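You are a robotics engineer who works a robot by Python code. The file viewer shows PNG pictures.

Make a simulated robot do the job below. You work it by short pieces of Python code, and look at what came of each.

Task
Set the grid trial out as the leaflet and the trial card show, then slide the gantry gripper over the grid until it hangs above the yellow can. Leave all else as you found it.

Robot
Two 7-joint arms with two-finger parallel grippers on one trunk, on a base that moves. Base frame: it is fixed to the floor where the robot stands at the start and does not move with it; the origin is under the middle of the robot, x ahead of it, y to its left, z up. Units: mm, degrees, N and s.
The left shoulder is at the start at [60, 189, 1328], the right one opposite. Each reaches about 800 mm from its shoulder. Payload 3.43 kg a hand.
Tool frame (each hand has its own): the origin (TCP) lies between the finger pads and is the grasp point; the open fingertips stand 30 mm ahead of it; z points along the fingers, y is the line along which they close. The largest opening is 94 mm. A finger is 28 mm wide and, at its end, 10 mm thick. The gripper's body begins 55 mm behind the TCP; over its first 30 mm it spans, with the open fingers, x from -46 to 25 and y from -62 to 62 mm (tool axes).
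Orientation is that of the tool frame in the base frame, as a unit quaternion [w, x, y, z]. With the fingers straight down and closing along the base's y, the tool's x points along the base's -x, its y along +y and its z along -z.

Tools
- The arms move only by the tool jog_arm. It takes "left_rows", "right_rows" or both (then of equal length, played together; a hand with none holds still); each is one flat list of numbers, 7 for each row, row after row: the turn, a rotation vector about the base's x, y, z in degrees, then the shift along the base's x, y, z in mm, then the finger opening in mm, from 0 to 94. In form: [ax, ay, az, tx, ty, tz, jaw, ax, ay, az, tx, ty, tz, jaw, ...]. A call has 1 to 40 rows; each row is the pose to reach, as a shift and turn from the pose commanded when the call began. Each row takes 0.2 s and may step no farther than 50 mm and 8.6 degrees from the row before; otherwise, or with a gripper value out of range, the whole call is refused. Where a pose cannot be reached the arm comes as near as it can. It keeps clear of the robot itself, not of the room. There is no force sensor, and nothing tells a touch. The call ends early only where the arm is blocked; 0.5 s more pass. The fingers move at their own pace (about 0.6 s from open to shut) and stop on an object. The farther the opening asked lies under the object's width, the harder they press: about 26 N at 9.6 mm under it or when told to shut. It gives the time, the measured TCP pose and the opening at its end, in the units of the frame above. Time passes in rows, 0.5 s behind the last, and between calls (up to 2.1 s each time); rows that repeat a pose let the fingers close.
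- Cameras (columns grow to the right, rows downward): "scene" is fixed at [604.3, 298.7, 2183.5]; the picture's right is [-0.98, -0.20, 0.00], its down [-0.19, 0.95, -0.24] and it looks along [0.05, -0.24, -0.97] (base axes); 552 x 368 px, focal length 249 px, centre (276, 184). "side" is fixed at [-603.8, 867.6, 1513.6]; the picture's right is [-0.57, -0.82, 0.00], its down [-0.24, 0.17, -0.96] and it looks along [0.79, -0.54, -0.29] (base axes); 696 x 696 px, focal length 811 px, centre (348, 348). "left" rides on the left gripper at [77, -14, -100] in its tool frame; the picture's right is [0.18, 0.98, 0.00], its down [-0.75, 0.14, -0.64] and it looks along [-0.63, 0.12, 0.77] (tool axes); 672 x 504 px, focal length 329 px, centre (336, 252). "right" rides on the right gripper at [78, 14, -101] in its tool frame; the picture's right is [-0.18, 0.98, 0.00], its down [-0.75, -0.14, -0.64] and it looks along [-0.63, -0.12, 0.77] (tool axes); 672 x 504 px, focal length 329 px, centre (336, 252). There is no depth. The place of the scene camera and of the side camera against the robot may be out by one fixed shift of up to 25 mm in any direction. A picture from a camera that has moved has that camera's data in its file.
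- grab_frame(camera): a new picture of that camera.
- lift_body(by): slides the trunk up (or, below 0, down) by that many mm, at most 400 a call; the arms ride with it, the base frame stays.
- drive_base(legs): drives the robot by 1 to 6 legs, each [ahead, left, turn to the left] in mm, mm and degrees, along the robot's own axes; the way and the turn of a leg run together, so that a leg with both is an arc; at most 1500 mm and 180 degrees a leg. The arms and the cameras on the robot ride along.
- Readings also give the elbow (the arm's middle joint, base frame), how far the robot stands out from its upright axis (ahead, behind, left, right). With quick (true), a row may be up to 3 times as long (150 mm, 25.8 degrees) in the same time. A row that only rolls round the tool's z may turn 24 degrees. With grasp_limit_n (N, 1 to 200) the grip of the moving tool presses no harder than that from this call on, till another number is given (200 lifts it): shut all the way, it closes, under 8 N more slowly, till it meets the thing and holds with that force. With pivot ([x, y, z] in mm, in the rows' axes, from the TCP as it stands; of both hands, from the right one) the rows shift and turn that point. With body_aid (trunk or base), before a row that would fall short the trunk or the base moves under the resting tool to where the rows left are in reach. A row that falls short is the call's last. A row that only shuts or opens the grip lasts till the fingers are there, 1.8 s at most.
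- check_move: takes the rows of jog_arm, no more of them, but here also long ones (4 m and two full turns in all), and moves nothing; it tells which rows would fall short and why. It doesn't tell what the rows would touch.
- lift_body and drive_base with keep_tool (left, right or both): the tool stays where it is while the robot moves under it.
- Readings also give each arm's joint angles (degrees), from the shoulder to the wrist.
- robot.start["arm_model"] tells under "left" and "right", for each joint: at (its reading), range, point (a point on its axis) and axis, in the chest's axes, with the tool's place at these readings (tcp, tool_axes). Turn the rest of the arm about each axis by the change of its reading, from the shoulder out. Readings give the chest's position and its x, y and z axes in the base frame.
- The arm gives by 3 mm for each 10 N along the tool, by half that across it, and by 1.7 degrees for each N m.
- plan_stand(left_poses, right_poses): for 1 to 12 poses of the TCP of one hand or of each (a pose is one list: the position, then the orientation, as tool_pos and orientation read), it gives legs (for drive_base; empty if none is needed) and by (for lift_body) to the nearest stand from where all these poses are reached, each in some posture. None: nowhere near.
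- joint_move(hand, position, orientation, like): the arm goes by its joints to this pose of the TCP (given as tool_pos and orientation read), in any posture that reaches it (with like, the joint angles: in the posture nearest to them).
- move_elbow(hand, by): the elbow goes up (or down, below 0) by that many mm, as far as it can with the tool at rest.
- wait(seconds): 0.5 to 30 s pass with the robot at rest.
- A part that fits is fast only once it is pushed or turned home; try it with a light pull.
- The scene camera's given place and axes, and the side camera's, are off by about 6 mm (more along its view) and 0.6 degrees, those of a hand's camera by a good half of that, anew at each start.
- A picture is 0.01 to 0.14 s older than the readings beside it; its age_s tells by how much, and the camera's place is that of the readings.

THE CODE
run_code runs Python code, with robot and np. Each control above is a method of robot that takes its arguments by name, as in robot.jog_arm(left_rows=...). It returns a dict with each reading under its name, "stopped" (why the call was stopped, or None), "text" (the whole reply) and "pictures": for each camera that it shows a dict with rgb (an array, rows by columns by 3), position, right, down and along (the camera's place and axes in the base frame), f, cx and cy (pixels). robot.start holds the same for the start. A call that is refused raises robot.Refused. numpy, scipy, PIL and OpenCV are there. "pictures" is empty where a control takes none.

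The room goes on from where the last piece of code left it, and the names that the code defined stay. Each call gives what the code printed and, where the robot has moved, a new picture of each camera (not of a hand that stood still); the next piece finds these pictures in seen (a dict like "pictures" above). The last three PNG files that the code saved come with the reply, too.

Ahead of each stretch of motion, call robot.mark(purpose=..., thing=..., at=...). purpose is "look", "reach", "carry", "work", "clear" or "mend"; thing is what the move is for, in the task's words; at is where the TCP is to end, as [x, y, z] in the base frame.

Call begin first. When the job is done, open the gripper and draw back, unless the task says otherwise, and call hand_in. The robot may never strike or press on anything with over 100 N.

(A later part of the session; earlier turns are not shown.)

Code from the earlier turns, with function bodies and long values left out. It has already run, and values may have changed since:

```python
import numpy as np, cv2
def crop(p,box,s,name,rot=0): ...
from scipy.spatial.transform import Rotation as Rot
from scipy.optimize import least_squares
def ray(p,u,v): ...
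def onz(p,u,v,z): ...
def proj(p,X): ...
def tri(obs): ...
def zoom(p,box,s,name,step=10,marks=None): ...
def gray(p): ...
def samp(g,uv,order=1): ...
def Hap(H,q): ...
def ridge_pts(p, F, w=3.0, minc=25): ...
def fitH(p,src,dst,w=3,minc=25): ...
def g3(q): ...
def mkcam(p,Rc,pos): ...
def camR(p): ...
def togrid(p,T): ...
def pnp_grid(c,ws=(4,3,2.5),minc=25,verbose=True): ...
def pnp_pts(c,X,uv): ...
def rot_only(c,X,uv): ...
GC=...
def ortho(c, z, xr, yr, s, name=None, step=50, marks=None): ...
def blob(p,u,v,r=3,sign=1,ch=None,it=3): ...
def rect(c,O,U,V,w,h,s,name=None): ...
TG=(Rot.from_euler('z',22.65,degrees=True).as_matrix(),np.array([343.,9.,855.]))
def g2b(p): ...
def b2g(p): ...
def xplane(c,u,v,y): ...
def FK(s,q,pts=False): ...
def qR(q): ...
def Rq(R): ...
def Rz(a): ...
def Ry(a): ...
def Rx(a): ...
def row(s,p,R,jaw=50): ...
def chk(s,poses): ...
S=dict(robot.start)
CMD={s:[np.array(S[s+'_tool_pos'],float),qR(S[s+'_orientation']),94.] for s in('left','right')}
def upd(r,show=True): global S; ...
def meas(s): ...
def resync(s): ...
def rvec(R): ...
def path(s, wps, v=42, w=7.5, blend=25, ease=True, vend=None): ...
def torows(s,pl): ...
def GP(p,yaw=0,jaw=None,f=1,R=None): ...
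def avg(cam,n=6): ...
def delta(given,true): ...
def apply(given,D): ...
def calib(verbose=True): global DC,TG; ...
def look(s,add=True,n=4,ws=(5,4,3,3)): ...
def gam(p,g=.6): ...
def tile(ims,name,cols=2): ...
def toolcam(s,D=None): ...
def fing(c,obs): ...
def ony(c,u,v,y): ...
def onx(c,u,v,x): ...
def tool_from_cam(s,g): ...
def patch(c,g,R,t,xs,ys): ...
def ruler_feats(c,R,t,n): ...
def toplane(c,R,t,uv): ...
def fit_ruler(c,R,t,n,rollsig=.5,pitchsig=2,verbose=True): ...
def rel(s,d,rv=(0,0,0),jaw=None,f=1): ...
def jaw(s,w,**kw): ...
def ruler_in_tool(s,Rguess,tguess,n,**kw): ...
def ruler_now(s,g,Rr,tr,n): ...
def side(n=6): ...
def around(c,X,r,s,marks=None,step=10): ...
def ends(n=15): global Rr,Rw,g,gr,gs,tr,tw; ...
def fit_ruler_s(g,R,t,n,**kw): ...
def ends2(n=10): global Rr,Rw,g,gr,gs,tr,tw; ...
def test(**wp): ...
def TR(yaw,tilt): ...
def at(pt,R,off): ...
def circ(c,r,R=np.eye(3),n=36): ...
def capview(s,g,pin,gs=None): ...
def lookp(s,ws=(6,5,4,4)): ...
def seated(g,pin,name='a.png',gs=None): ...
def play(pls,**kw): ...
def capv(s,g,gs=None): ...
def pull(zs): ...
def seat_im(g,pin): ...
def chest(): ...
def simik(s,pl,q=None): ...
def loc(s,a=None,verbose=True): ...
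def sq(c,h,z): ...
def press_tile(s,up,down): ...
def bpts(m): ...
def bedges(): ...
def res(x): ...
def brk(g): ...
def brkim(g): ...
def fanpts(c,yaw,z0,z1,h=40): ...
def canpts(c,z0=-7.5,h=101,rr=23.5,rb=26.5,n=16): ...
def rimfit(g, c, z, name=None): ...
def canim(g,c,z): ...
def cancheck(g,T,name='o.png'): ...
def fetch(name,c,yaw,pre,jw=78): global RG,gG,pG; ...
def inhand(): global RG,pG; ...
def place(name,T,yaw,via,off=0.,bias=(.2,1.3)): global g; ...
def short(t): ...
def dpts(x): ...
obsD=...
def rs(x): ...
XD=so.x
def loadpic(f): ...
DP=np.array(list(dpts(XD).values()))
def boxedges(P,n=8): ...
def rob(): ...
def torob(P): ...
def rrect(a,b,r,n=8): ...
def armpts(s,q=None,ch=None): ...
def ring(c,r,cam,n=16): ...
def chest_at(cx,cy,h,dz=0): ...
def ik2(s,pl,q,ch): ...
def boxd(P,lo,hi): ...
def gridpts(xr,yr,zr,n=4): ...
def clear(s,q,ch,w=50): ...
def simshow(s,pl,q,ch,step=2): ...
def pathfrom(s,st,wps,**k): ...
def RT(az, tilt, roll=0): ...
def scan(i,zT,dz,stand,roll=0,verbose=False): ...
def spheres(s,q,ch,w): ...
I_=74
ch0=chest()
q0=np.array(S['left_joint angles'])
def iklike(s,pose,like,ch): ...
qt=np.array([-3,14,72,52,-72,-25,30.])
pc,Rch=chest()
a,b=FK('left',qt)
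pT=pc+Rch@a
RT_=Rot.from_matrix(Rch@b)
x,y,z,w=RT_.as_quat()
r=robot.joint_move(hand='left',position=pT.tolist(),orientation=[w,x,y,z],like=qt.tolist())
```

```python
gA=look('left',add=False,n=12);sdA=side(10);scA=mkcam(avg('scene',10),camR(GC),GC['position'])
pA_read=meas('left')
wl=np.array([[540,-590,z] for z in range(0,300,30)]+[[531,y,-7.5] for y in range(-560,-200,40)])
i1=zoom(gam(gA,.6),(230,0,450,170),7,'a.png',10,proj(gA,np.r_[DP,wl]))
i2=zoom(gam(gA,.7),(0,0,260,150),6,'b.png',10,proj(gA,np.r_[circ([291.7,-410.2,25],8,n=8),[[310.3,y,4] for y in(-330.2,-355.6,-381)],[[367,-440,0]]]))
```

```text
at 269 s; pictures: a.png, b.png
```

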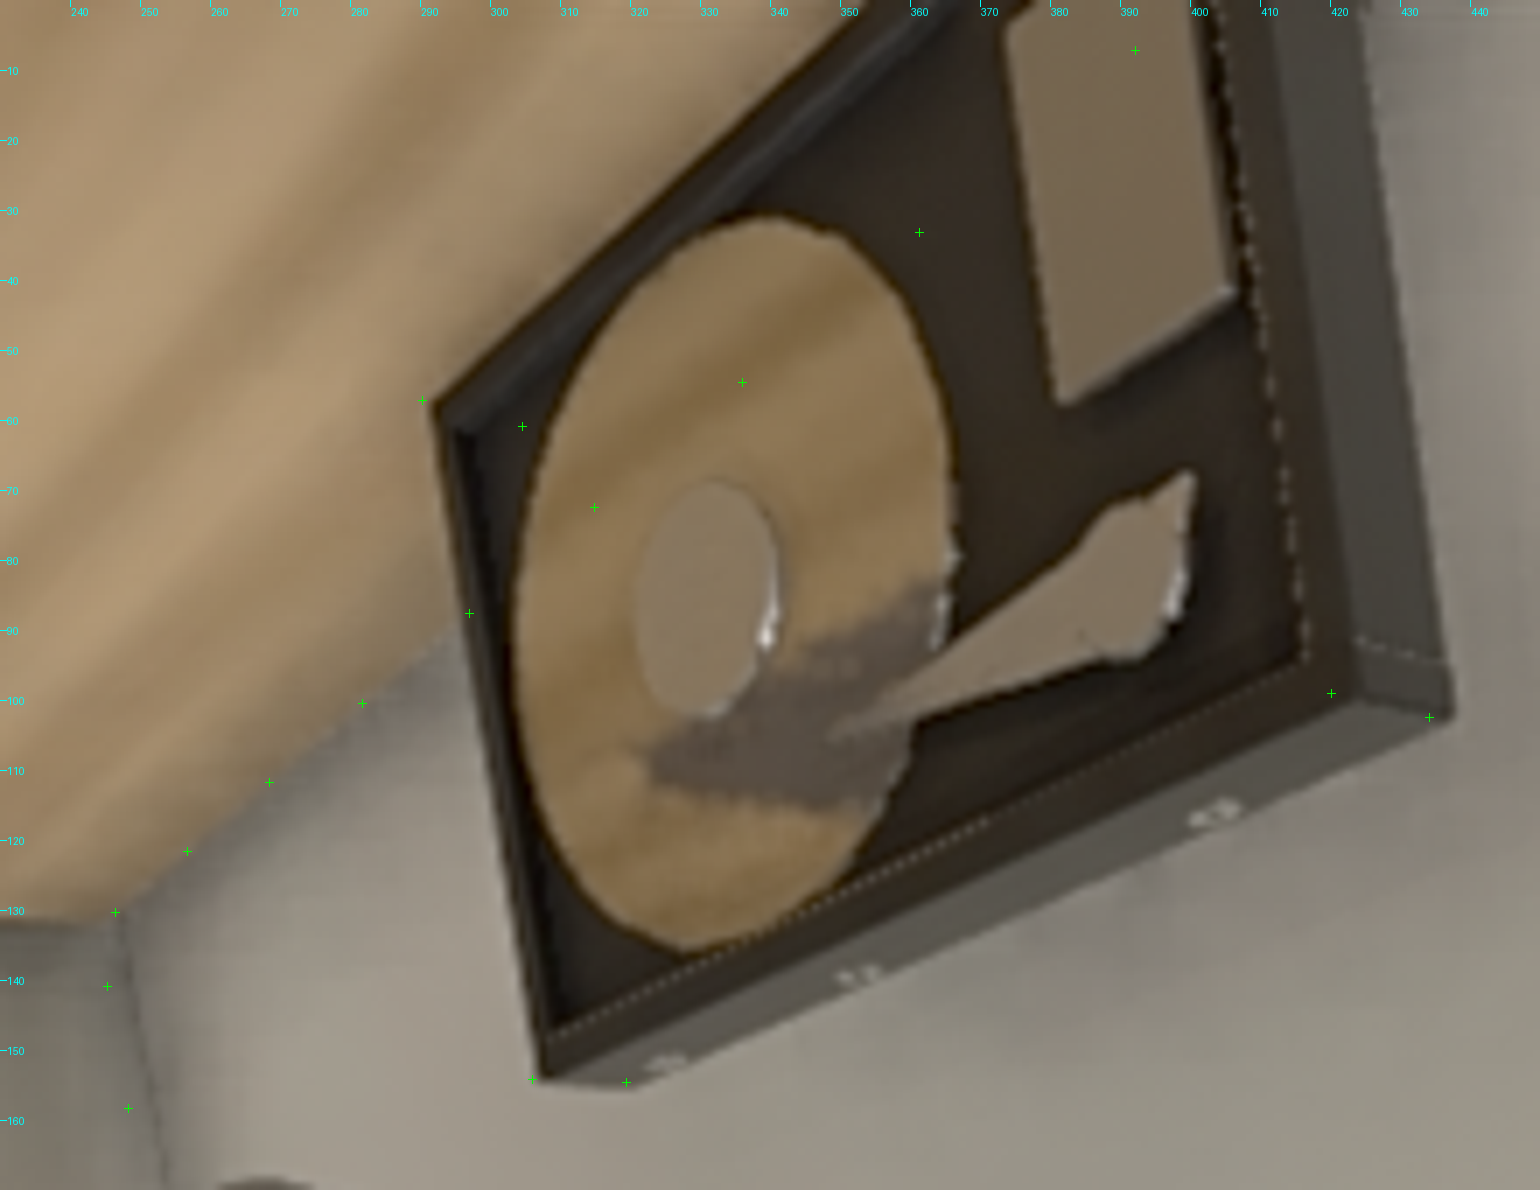

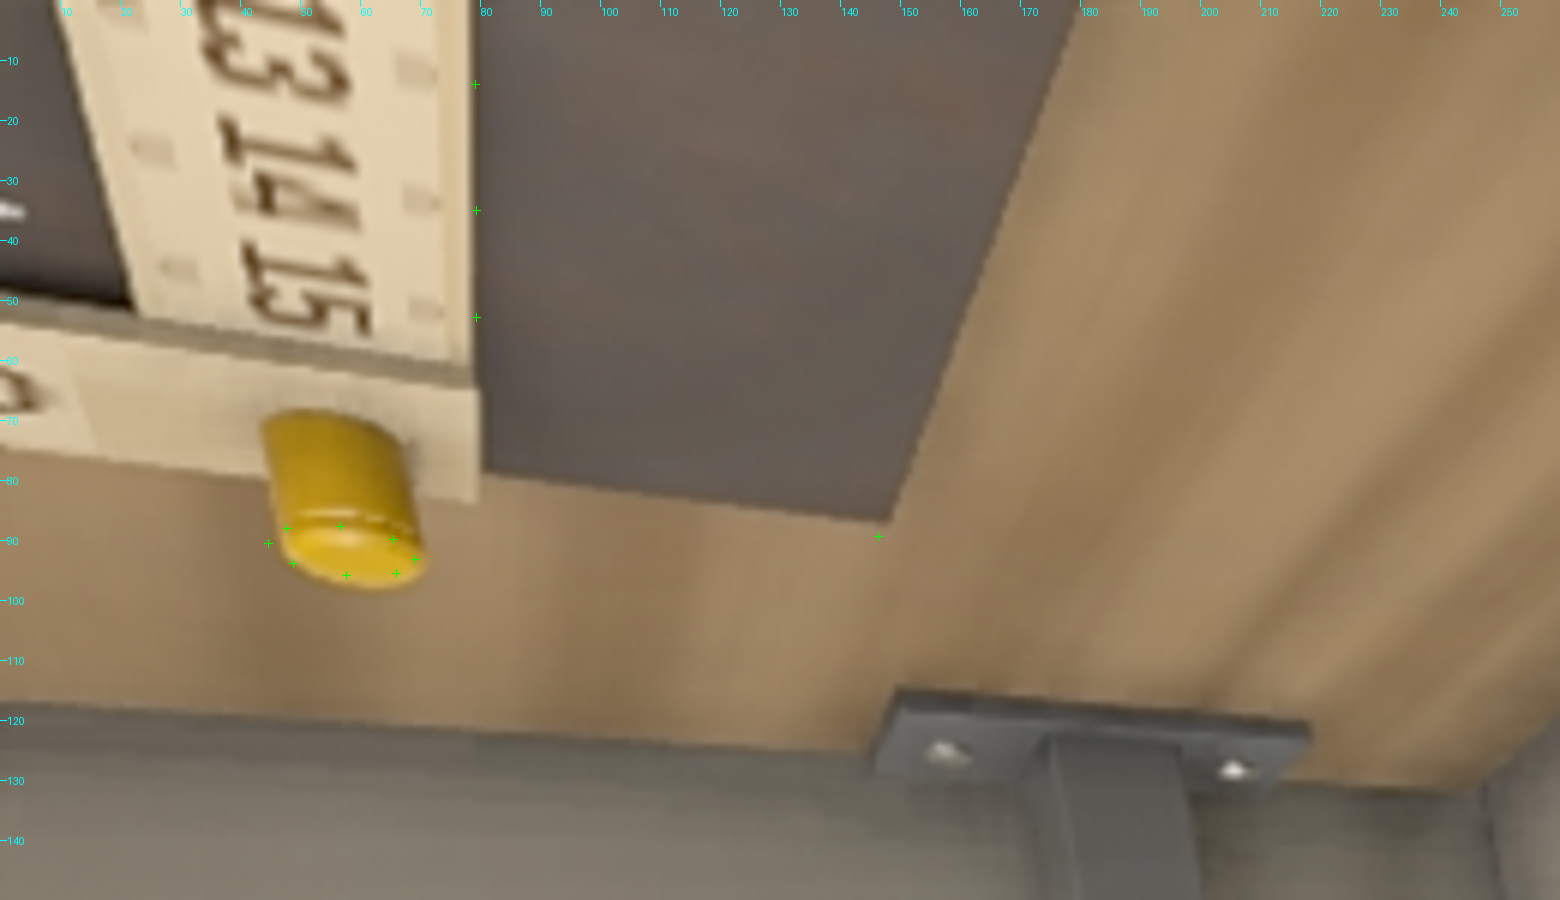

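```python
obsA=[(gA,(-1,-1,0),(291.3,57.3)),(gA,(-1,-1,1),(306.7,154)),(gA,(1,-1,1),(320.6,155.6)),(gA,(-1,1,1),(423,99.7)),(gA,(1,1,1),(437.8,102.3))]
def rs(x):
    P=dpts(x);return np.concatenate([proj(c,P[k])-uv for c,k,uv in obsD+obsA])
so=least_squares(rs,XD);XD=so.x;print(XD,so.fun.round(1));DP=np.array(list(dpts(XD).values()));print(DP)
c0,h0=rob();cx,cy,h=-246,-40,-58
th=np.radians(h-h0);d=(Rz(-h0)@np.array([cx-c0[0],cy-c0[1],0]))[:2]
V=np.array([[np.sin(th),-(1-np.cos(th))],[1-np.cos(th),np.sin(th)]])/th
al=np.linalg.solve(V,d);leg=[float(al[0]),float(al[1]),float(h-h0)];print(leg)
# where the right hand and camera pass
pr_=torob(b2g(meas('right')[0]));cam_=torob(look('right',add=False,n=1)['position'])
for t in np.linspace(0,1,6):
    tt=th*t+1e-9;Vt=np.array([[np.sin(tt),-(1-np.cos(tt))],[1-np.cos(tt),np.sin(tt)]])/th
    cc=c0+Rz(h0)@np.r_[Vt@al,0];hh=h0+np.degrees(tt)
    B=rrect(225,200,85)@Rz(hh).T+cc
    print(cc[:2].round(),round(hh),'hand',(cc+Rz(hh)@pr_).round(),'cam',(cc+Rz(hh)@cam_).round(),'base x max',B[:,0].max().round(),'y min',B[:,1].min().round())
```

```text
[ 499.82 -269.4    -2.28  145.26  101.12   18.59] [-0.4 -0.1 -0.9  0.1 -0.2 -0.6 -0.6 -0.2 -0.6  0.5 -0.5 -0.2 -0.   0.4 -0.3  0.2 -0.3 -0.   0.3  0.5 -0.3 -0.4  0.1  0.9 -0.1 -0.2 -0.2 -0.7 -0.8  0.1]
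[[ 487.64 -341.6    -7.5 ]
 [ 487.64 -341.6    93.62]
 [ 493.43 -196.45   -7.5 ]
 [ 493.43 -196.45   93.62]
 [ 506.21 -342.34   -7.5 ]
 [ 506.21 -342.34   93.62]
 [ 512.   -197.19   -7.5 ]
 [ 512.   -197.19   93.62]]
[-43.121358725561876, 52.56629698563534, -45.35353599218474]
[-241. -106.] -13 hand [ -19. -309.  109.] cam [ -48. -384.  209.] base x max 5.0 y min -334.0
[-246.  -93.] -22 hand [ -59. -329.  109.] cam [ -99. -399.  209.] base x max 11.0 y min -337.0
[-250.  -80.] -31 hand [-101. -342.  109.] cam [-152. -405.  209.] base x max 14.0 y min -335.0
[-251.  -67.] -40 hand [-146. -349.  109.] cam [-205. -402.  209.] base x max 16.0 y min -330.0
[-249.  -53.] -49 hand [-190. -348.  109.] cam [-258. -392.  209.] base x max 14.0 y min -319.0
[-246.  -40.] -58 hand [-234. -341.  109.] cam [-308. -373.  209.] base x max 10.0 y min -304.0
at 269 s; pictures: none, as the robot has not moved
```

```python
robot.mark(purpose="reach",thing="drive",at=g2b((493.5,-244,86)).tolist())
r=robot.drive_base(legs=[leg],keep_tool='left');upd(r);print(r['text'])
print(rob(),b2g(meas('left')[0]),meas('left')[0]-CMD['left'][0],rvec(meas('left')[1]@CMD['left'][1].T))
gB=look('left',add=False,n=12);sdB=side(10);scB=mkcam(avg('scene',10),camR(GC),GC['position'])
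i1=zoom(gam(gB,.6),(0,0,480,200),3.5,'a.png',20,proj(gB,np.r_[DP,wl,circ([291.7,-410.2,25],8,n=8)]))
```

```text
clock: 275.7
left_tool_pos: [739.7, 4.5, 1039.1]
left_orientation: [0.454, 0.338, 0.825, -0.004]
left_width: 49.7
left_joint angles: [48.0, -8.0, 85.6, 71.2, -61.2, -32.6, 12.2]
left_elbow: [418.5, 31.4, 1373.9]
right_tool_pos: [254.6, -392.1, 964.9]
right_orientation: [0.001, -0.48, 0.877, -0.001]
right_width: 27.8
right_joint angles: [-11.0, 8.4, 45.0, 126.4, -41.7, 0.0, -39.8]
right_elbow: [220.7, -377.9, 1441.0]
trunk travel left (down, up): [-789.0, 201.0]
robot x, y, heading: [124.5, -118.1, -35.2]
stands out: [463.0, 249.0, 498.0, 265.0]
chest position: [125.2, -118.4, 1216.5]
chest axes: [[0.8171, -0.5765, -0.0011], [0.5765, 0.8171, -0.0008], [0.0014, 0.0, 1.0]]
(array([-247.79,  -37.69, -856.51]), np.float64(-58.04646400781526)) [ 366.78 -163.54  182.57] [ 2.79 -0.97 -0.61] [ 0.09  0.09 -0.32]
at 276 s; pictures: scene, right, side, a.png
```

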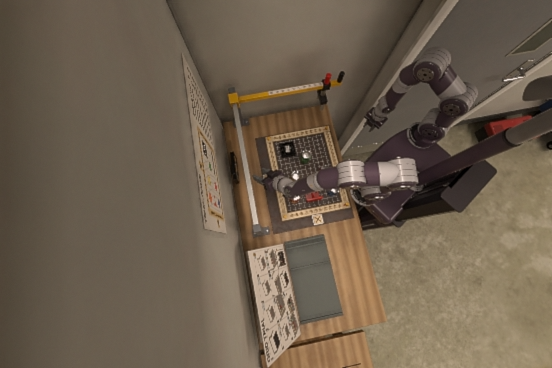

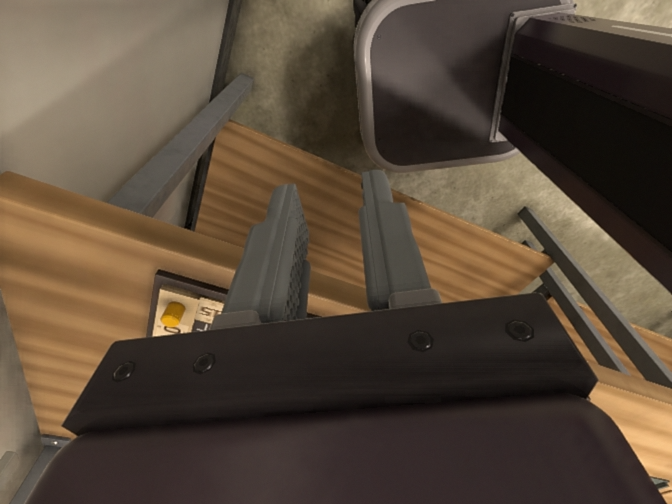

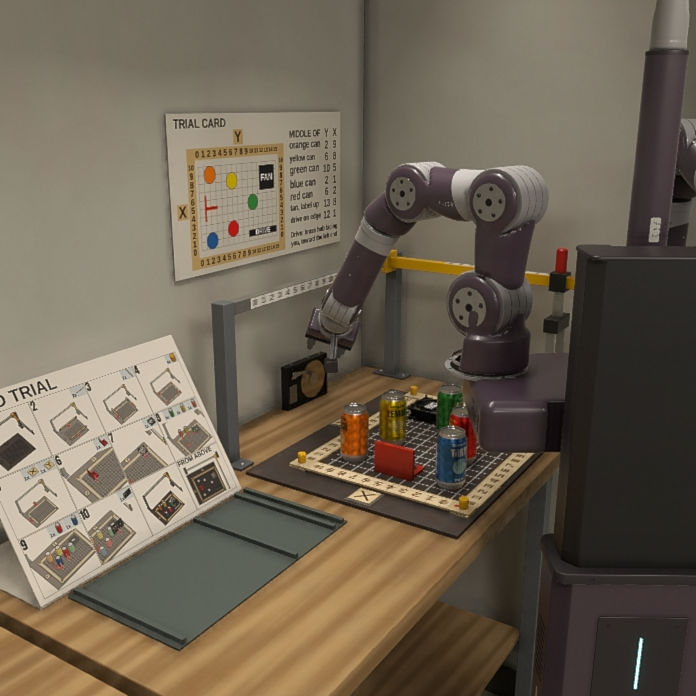

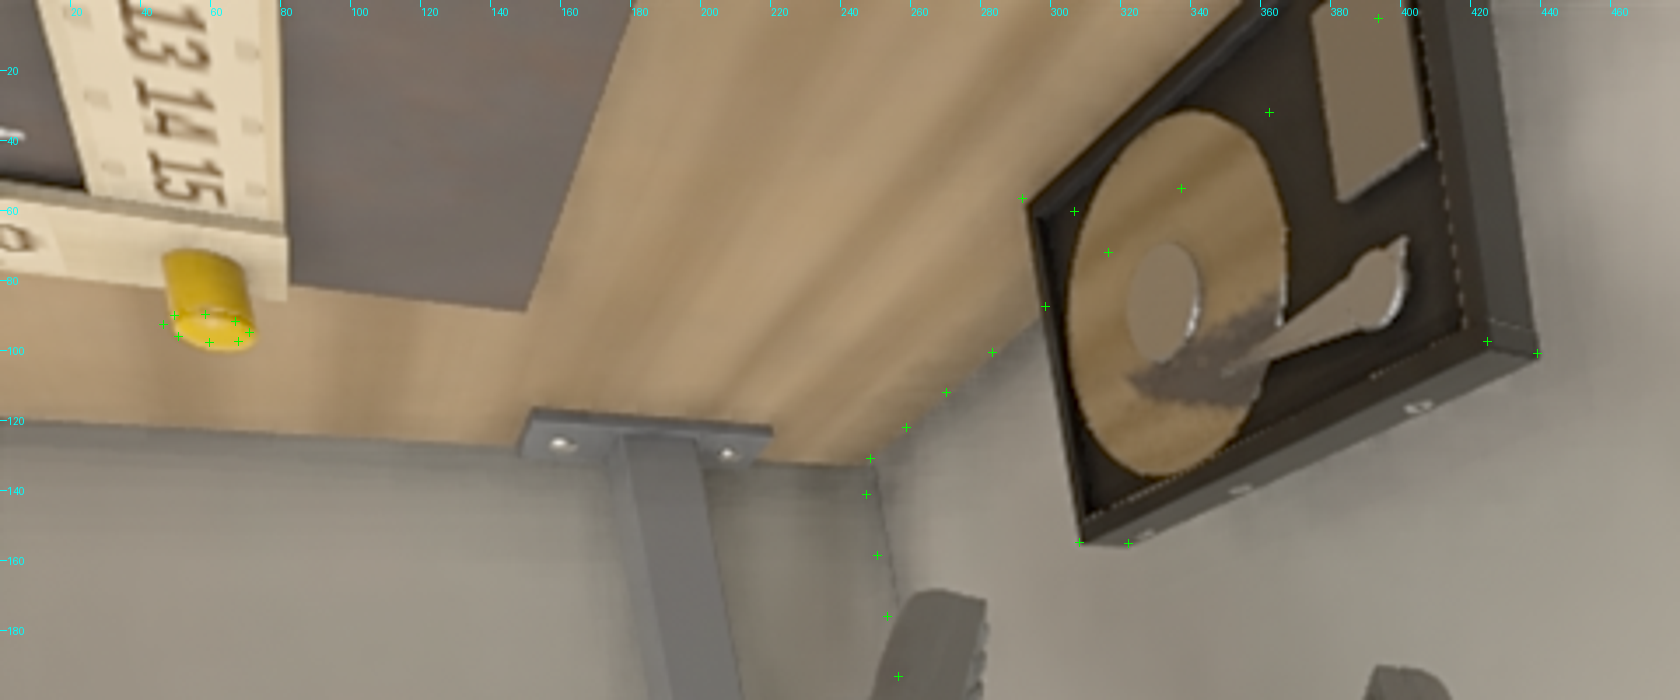

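```python
resync('left');resync('right');CMD['left'][2]=50
q0=np.array(S['left_joint angles']);ch0=chest()
wp=[GP((385,-176,165),R=RT(-64,70),jaw=50),GP((412,-182,118),R=RT(-68,I_),jaw=50),GP((448,-176,92),R=RT(-68,I_),jaw=50,f=.7),GP((486,-167,87),R=RT(-68,I_),jaw=50,f=.5)]
pl=path('left',wp,blend=18)
Q=simshow('left',pl,q0,ch0,1)
t=robot.check_move(left_rows=torows('left',pl))['text'];print(t)
print(test(left=wp+[GP((491,-205,86),R=RT(-78,I_),jaw=50),GP((493.5,-242,86),R=RT(-83.6,I_),jaw=50)]))
```

```text
0 [ 369. -165.  181.] [ 49.  -5.  85.  70. -63. -35.  14.   0.] {'rail': 47, 'post': 142, 'wall': 123, 'floor': 143, 'gantry': 304, 'cans': 51}
1 [ 373. -168.  176.] [ 51.   1.  83.  67. -67. -43.  18.   0.] {'rail': 48, 'post': 125, 'wall': 119, 'floor': 133, 'gantry': 300, 'cans': 42}
2 [ 378. -171.  171.] [ 53.   8.  81.  64. -70. -50.  22.   0.] {'rail': 49, 'post': 107, 'wall': 114, 'floor': 117, 'gantry': 296, 'cans': 35}
3 [ 384. -175.  165.] [ 55.  15.  79.  59. -73. -57.  26.   0.] {'rail': 52, 'post': 90, 'wall': 109, 'floor': 100, 'gantry': 293, 'cans': 34}
4 [ 398. -179.  143.] [ 56.  28.  75.  51. -75. -62.  27.   0.] {'rail': 65, 'post': 69, 'wall': 96, 'floor': 68, 'gantry': 299, 'cans': 50}
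5 [ 418. -180.  115.] [ 57.  41.  68.  43. -77. -65.  28.   0.] {'rail': 79, 'post': 49, 'wall': 76, 'floor': 36, 'gantry': 311, 'cans': 75}
6 [ 440. -177.   98.] [ 57.  49.  63.  38. -78. -65.  31.   0.] {'rail': 70, 'post': 34, 'wall': 54, 'floor': 19, 'gantry': 322, 'cans': 87}
7 [ 461. -173.   91.] [ 58.  56.  57.  34. -80. -65.  34.   0.] {'rail': 59, 'post': 23, 'wall': 34, 'floor': 11, 'gantry': 330, 'cans': 104}
8 [ 479. -169.   88.] [ 58.  61.  52.  31. -82. -64.  37.   0.] {'rail': 49, 'post': 18, 'wall': 16, 'floor': 9, 'gantry': 335, 'cans': 121}
9 [ 486. -167.   87.] [ 59.  63.  50.  30. -83. -64.  39.   0.] {'rail': 46, 'post': 16, 'wall': 8, 'floor': 8, 'gantry': 337, 'cans': 128}
every row is in reach
every row is in reach
at 276 s; pictures: scene, side
```

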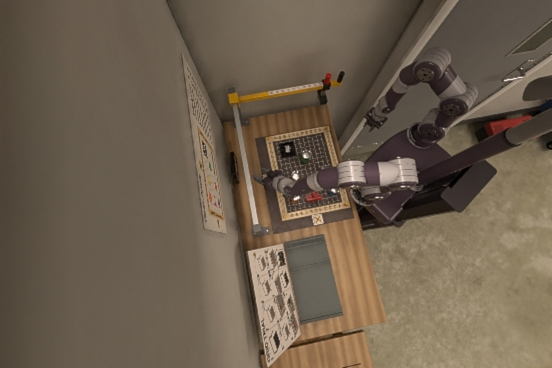

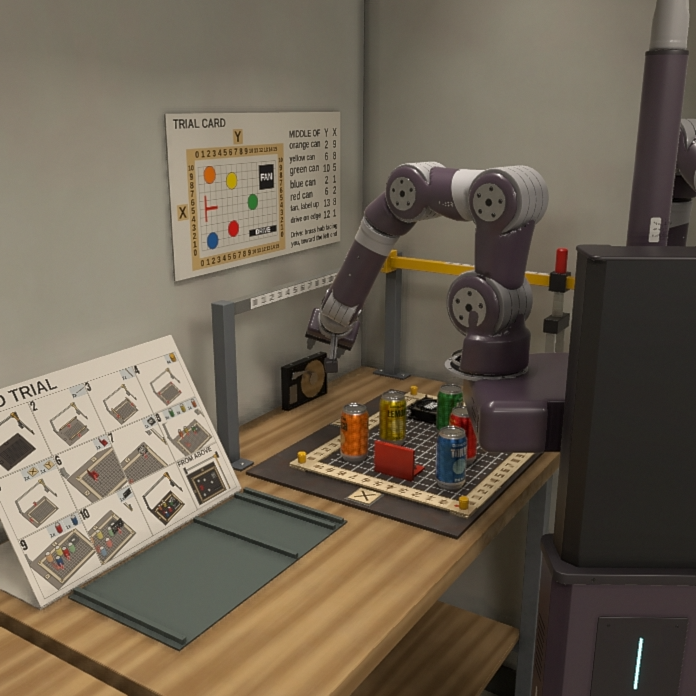

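```python
def fingerpts(p,R,w):
    o=[]
    for sg in(-1,1):
        for z in np.arange(-55,31,4.25):
            t=10.5 if z>10 else 15
            for x in(-14,-7,0,7,14):
                for y in(w/2,w/2+t): o.append(p+R@[x,sg*y,z])
    body=[p+R@[x,y,-55] for x in np.linspace(-25,25,11) for y in np.linspace(-46,46,19)]+[p+R@[x,y,-57] for x in np.linspace(-46,-25,5) for y in np.linspace(-25,25,9)]
    return np.array(o),np.array(body)
def drvclear(pose,X=None):
    X=XD if X is None else X
    p,R,w=b2g(pose[0]),TG[0].T@pose[1],pose[2];F,B=fingerpts(p,R,w);n=len(F)//2
    def d(P):
        L=(P-[X[0],X[1],0])@Rz(X[2]);return boxd(L,(-X[5]/2,-X[3]/2,-7.5),(X[5]/2,X[3]/2,-7.5+X[4])).min().round(1)
    return d(F[:n]),d(F[n:]),d(B),(544-max(F[:,0].max(),B[:,0].max())).round(1)
wp=[GP((385,-174,165),R=RT(-62,70),jaw=50),GP((412,-176,118),R=RT(-65,I_),jaw=50),GP((446,-170,92),R=RT(-65,I_),jaw=50,f=.7),GP((486,-168.5,87),R=RT(-65,I_),jaw=50,f=.5)]
pl=path('left',wp,blend=18)
Q=ik2('left',pl,q0,ch0)
for k in range(len(pl)): print(b2g(pl[k][0]).round(),drvclear(pl[k]),{a:int(b) for a,b in clear('left',Q[k,:7],ch0).items()})
play({'left':pl})
gC=look('left',add=False,n=10)
print(clear('left',np.array(S['left_joint angles']),chest()),S['chest position'])
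zoom(gam(gC,.6),(130,0,560,330),3.4,'a.png',20,proj(gC,np.r_[DP,wl]))
```

```text
[ 369. -165.  181.] (np.float64(140.9), np.float64(113.1), np.float64(193.8), np.float64(127.8)) {'rail': 47, 'post': 143, 'wall': 123, 'floor': 143, 'gantry': 304, 'cans': 51}
[ 373. -167.  176.] (np.float64(137.1), np.float64(104.1), np.float64(182.0), np.float64(123.3)) {'rail': 48, 'post': 126, 'wall': 119, 'floor': 133, 'gantry': 300, 'cans': 41}
[ 378. -170.  171.] (np.float64(133.2), np.float64(94.9), np.float64(169.1), np.float64(118.4)) {'rail': 50, 'post': 110, 'wall': 114, 'floor': 117, 'gantry': 297, 'cans': 33}
[ 384. -173.  165.] (np.float64(127.8), np.float64(84.5), np.float64(154.9), np.float64(112.7)) {'rail': 54, 'post': 94, 'wall': 108, 'floor': 99, 'gantry': 295, 'cans': 30}
[ 399. -175.  141.] (np.float64(108.7), np.float64(60.1), np.float64(131.7), np.float64(98.9)) {'rail': 67, 'post': 74, 'wall': 94, 'floor': 67, 'gantry': 302, 'cans': 45}
[ 418. -175.  114.] (np.float64(85.6), np.float64(34.4), np.float64(111.2), np.float64(79.5)) {'rail': 86, 'post': 54, 'wall': 75, 'floor': 36, 'gantry': 315, 'cans': 69}
[ 440. -171.   98.] (np.float64(62.4), np.float64(15.1), np.float64(99.8), np.float64(58.1)) {'rail': 77, 'post': 37, 'wall': 54, 'floor': 18, 'gantry': 327, 'cans': 79}
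[ 460. -170.   90.] (np.float64(41.6), np.float64(8.2), np.float64(91.1), np.float64(37.8)) {'rail': 65, 'post': 25, 'wall': 33, 'floor': 11, 'gantry': 332, 'cans': 94}
[ 478. -169.   88.] (np.float64(23.3), np.float64(9.8), np.float64(83.6), np.float64(19.5)) {'rail': 55, 'post': 21, 'wall': 15, 'floor': 8, 'gantry': 334, 'cans': 111}
[ 486. -168.   87.] (np.float64(15.8), np.float64(14.2), np.float64(80.5), np.float64(12.0)) {'rail': 51, 'post': 21, 'wall': 8, 'floor': 8, 'gantry': 335, 'cans': 117}
left t 278.6 grid [ 483.03 -168.36   87.57] err [-2.79 -1.02  0.57] [ 0.13  0.16 -0.2 ] w 49.7 q [58.0, 60.3, 51.9, 32.9, -78.7, -62.6, 35.6]
{'rail': np.float64(49.43210212769608), 'post': np.float64(19.714864585795326), 'wall': np.float64(9.788214740566332), 'floor': np.float64(10.126222216692035), 'gantry': np.float64(336.10675579971326), 'cans': np.float64(117.51509695289701)} [126.4, -117.6, 1218.8]
at 279 s; pictures: scene, left, side, a.png
```

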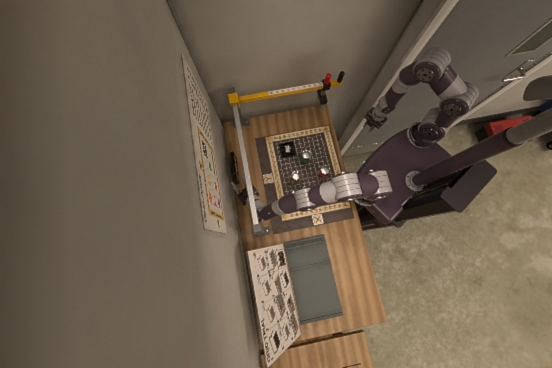

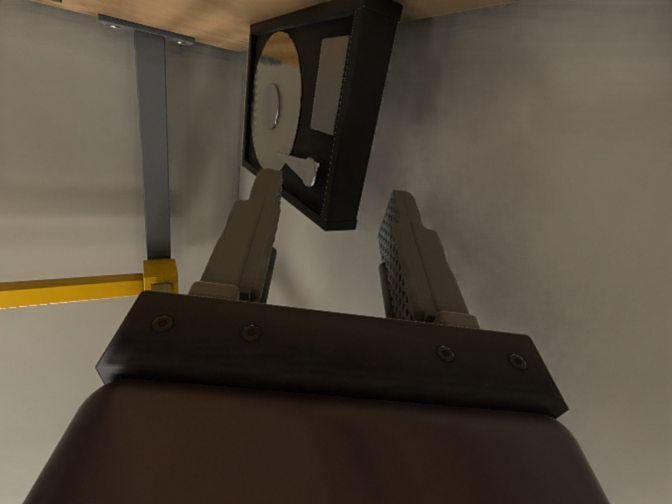

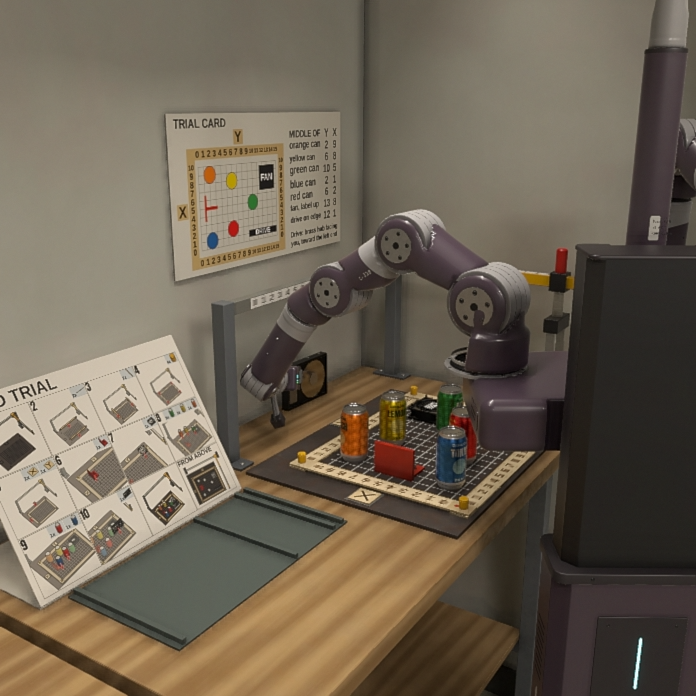

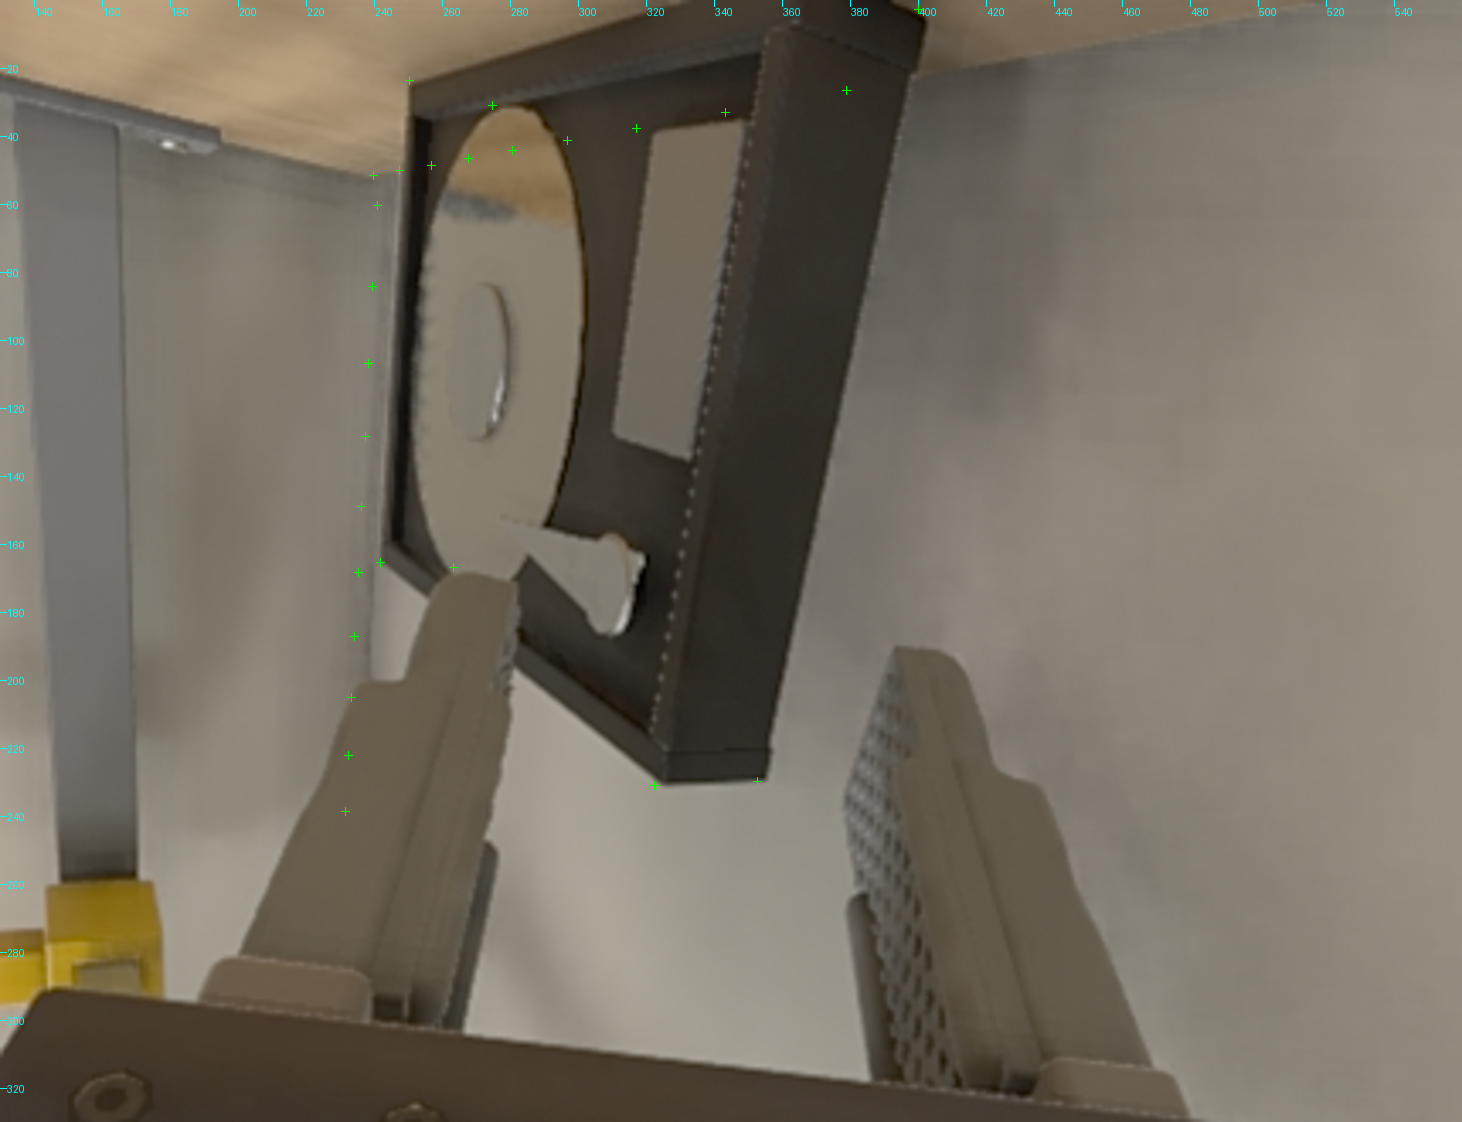

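```python
XD2=XD.copy();XD2[0]+=1.0
wp=[GP((490.5,-200,86),R=RT(-77,I_),jaw=50,f=.6),GP((496,-240.5,86),R=RT(-85,I_),jaw=50,f=.45)]
pl=path('left',wp,blend=15)
Q=ik2('left',pl,S['left_joint angles'],chest())
for k in range(len(pl)): print(b2g(pl[k][0]).round(1),[float(x) for x in drvclear(pl[k],XD2)],{a:int(b) for a,b in clear('left',Q[k,:7],chest()).items()})
print(robot.check_move(left_rows=torows('left',pl))['text'])
```

```text
[ 486.6 -172.8   86.9] [17.1, 10.4, 77.0, 11.8] {'rail': 46, 'post': 23, 'wall': 7, 'floor': 7, 'gantry': 332, 'cans': 122}
[ 488.  -182.8   86.5] [18.0, 6.3, 67.5, 11.6] {'rail': 40, 'post': 29, 'wall': 7, 'floor': 7, 'gantry': 325, 'cans': 133}
[ 489.5 -193.    86.2] [18.8, 3.5, 57.4, 11.5] {'rail': 34, 'post': 37, 'wall': 7, 'floor': 7, 'gantry': 318, 'cans': 135}
[ 491.2 -205.1   86. ] [19.0, 2.1, 45.4, 11.1] {'rail': 31, 'post': 45, 'wall': 7, 'floor': 7, 'gantry': 310, 'cans': 135}
[ 493.2 -219.9   86. ] [18.4, 2.0, 30.8, 9.4] {'rail': 30, 'post': 55, 'wall': 5, 'floor': 7, 'gantry': 300, 'cans': 136}
[ 495.1 -234.1   86. ] [17.7, 3.2, 17.1, 7.8] {'rail': 30, 'post': 63, 'wall': 3, 'floor': 7, 'gantry': 290, 'cans': 128}
[ 496.  -240.5   86. ] [17.3, 4.4, 10.8, 6.2] {'rail': 31, 'post': 67, 'wall': 2, 'floor': 7, 'gantry': 286, 'cans': 122}
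every row is in reach
at 279 s; pictures: scene, side
```

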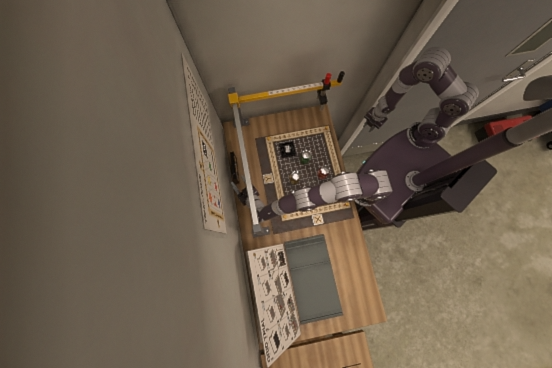

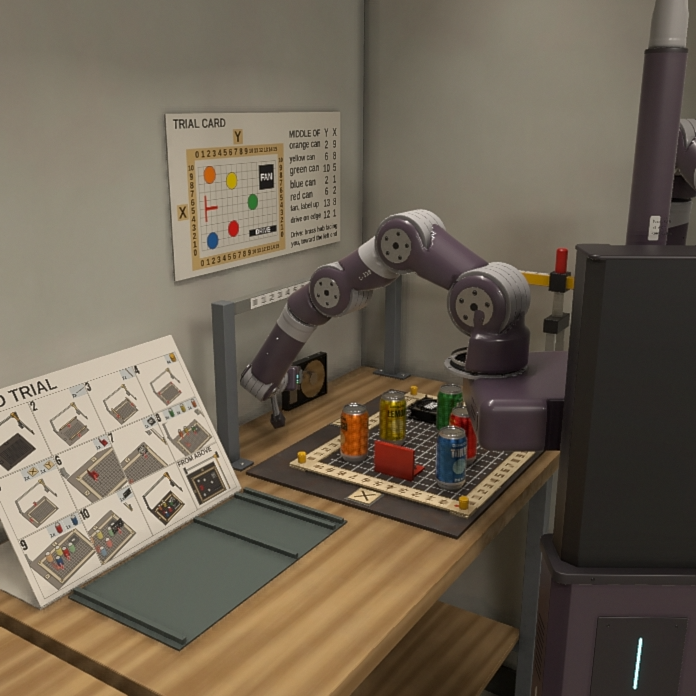

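```python
wp=[GP((494,-198,86),R=RT(-77,I_),jaw=50,f=.6),GP((496,-240.5,86),R=RT(-85,I_),jaw=50,f=.45)]
pl=path('left',wp,blend=15)
print([[float(x) for x in drvclear(q,XD2)] for q in pl])
play({'left':pl})
gD=look('left',add=False,n=10)
print(clear('left',np.array(S['left_joint angles']),chest()),S['chest position'])
zoom(gam(gD,.6),(130,0,560,330),3.4,'a.png',20,proj(gD,np.r_[DP,wl]))
```

```text
[[16.7, 11.0, 77.1, 11.3], [16.4, 8.1, 67.8, 10.0], [16.1, 6.5, 58.1, 8.8], [16.1, 5.3, 46.4, 8.2], [16.6, 3.8, 31.6, 7.6], [17.1, 3.8, 17.4, 7.2], [17.3, 4.4, 10.8, 6.2]]
left t 280.4 grid [ 493.95 -238.5    86.47] err [-2.66  1.05  0.47] [ 0.23 -0.01  0.07] w 49.7 q [52.3, 89.4, 19.3, 18.6, -96.6, -71.9, 55.0]
{'rail': np.float64(31.156869192555433), 'post': np.float64(65.53112450259391), 'wall': np.float64(3.0858543943284076), 'floor': np.float64(7.144139729289414), 'gantry': np.float64(287.9141006673106), 'cans': np.float64(123.89842619469127)} [126.6, -117.9, 1218.8]
at 280 s; pictures: scene, left, side, a.png
```

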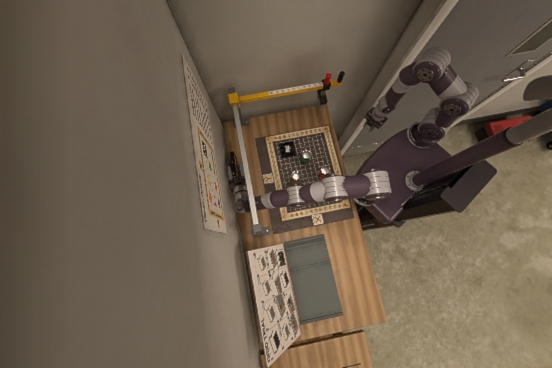

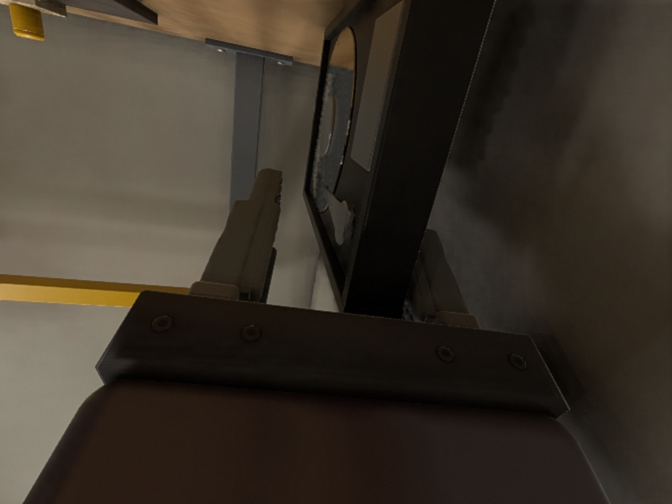

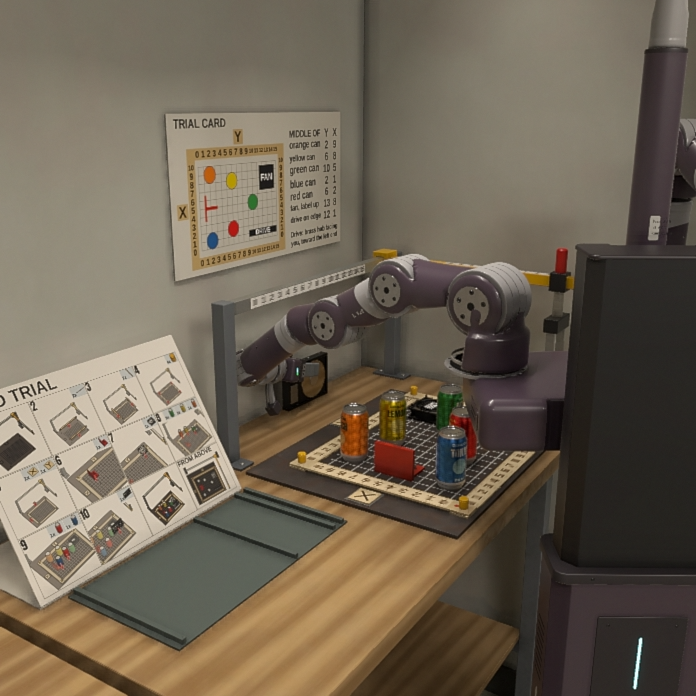

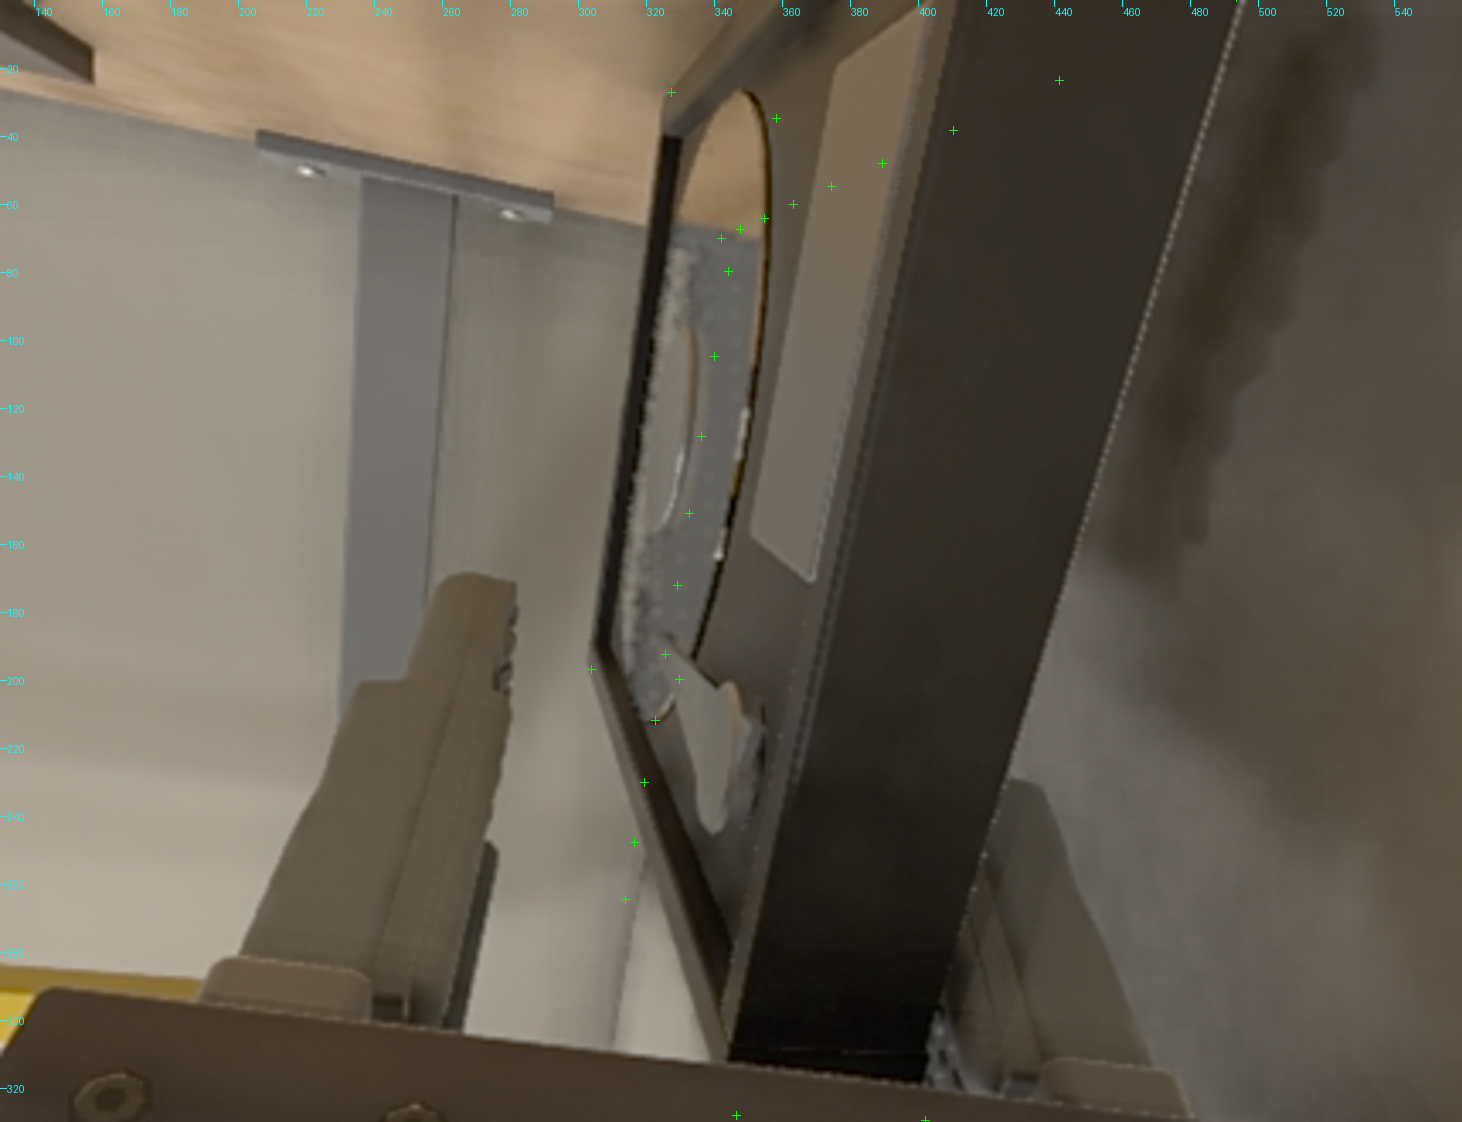

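```python
play({'left':[rel('left',(0,-1.5,0),jaw=42)[:3],rel('left',(0,-3,0),jaw=34)[:3],rel('left',(0,-3,0),jaw=27)[:3],rel('left',(0,-3,0),jaw=20)[:3],rel('left',(0,-3,0),jaw=0)[:3],rel('left',(0,-3,0),jaw=0)[:3]]})
gE=look('left',add=False,n=10);pE,RE=tool_from_cam('left',gE);print(pE)
sd=side(8)
i1=zoom(gam(gE,.6),(200,0,520,330),3,None,20);i2=zoom(gam(sd,.6),(240,330,340,440),9,None,10,proj(sd,DP))
tile([i1,i2],'a.png')
```

```text
left t 282.8 grid [ 495.24 -242.4    85.07] err [-1.13  0.71 -0.93] [ 0.04  0.02 -0.1 ] w 24.5 q [51.9, 89.9, 18.6, 18.5, -96.7, -71.7, 55.6]
[ 493.95 -242.83   85.65]
at 283 s; pictures: scene, left, side, a.png
```

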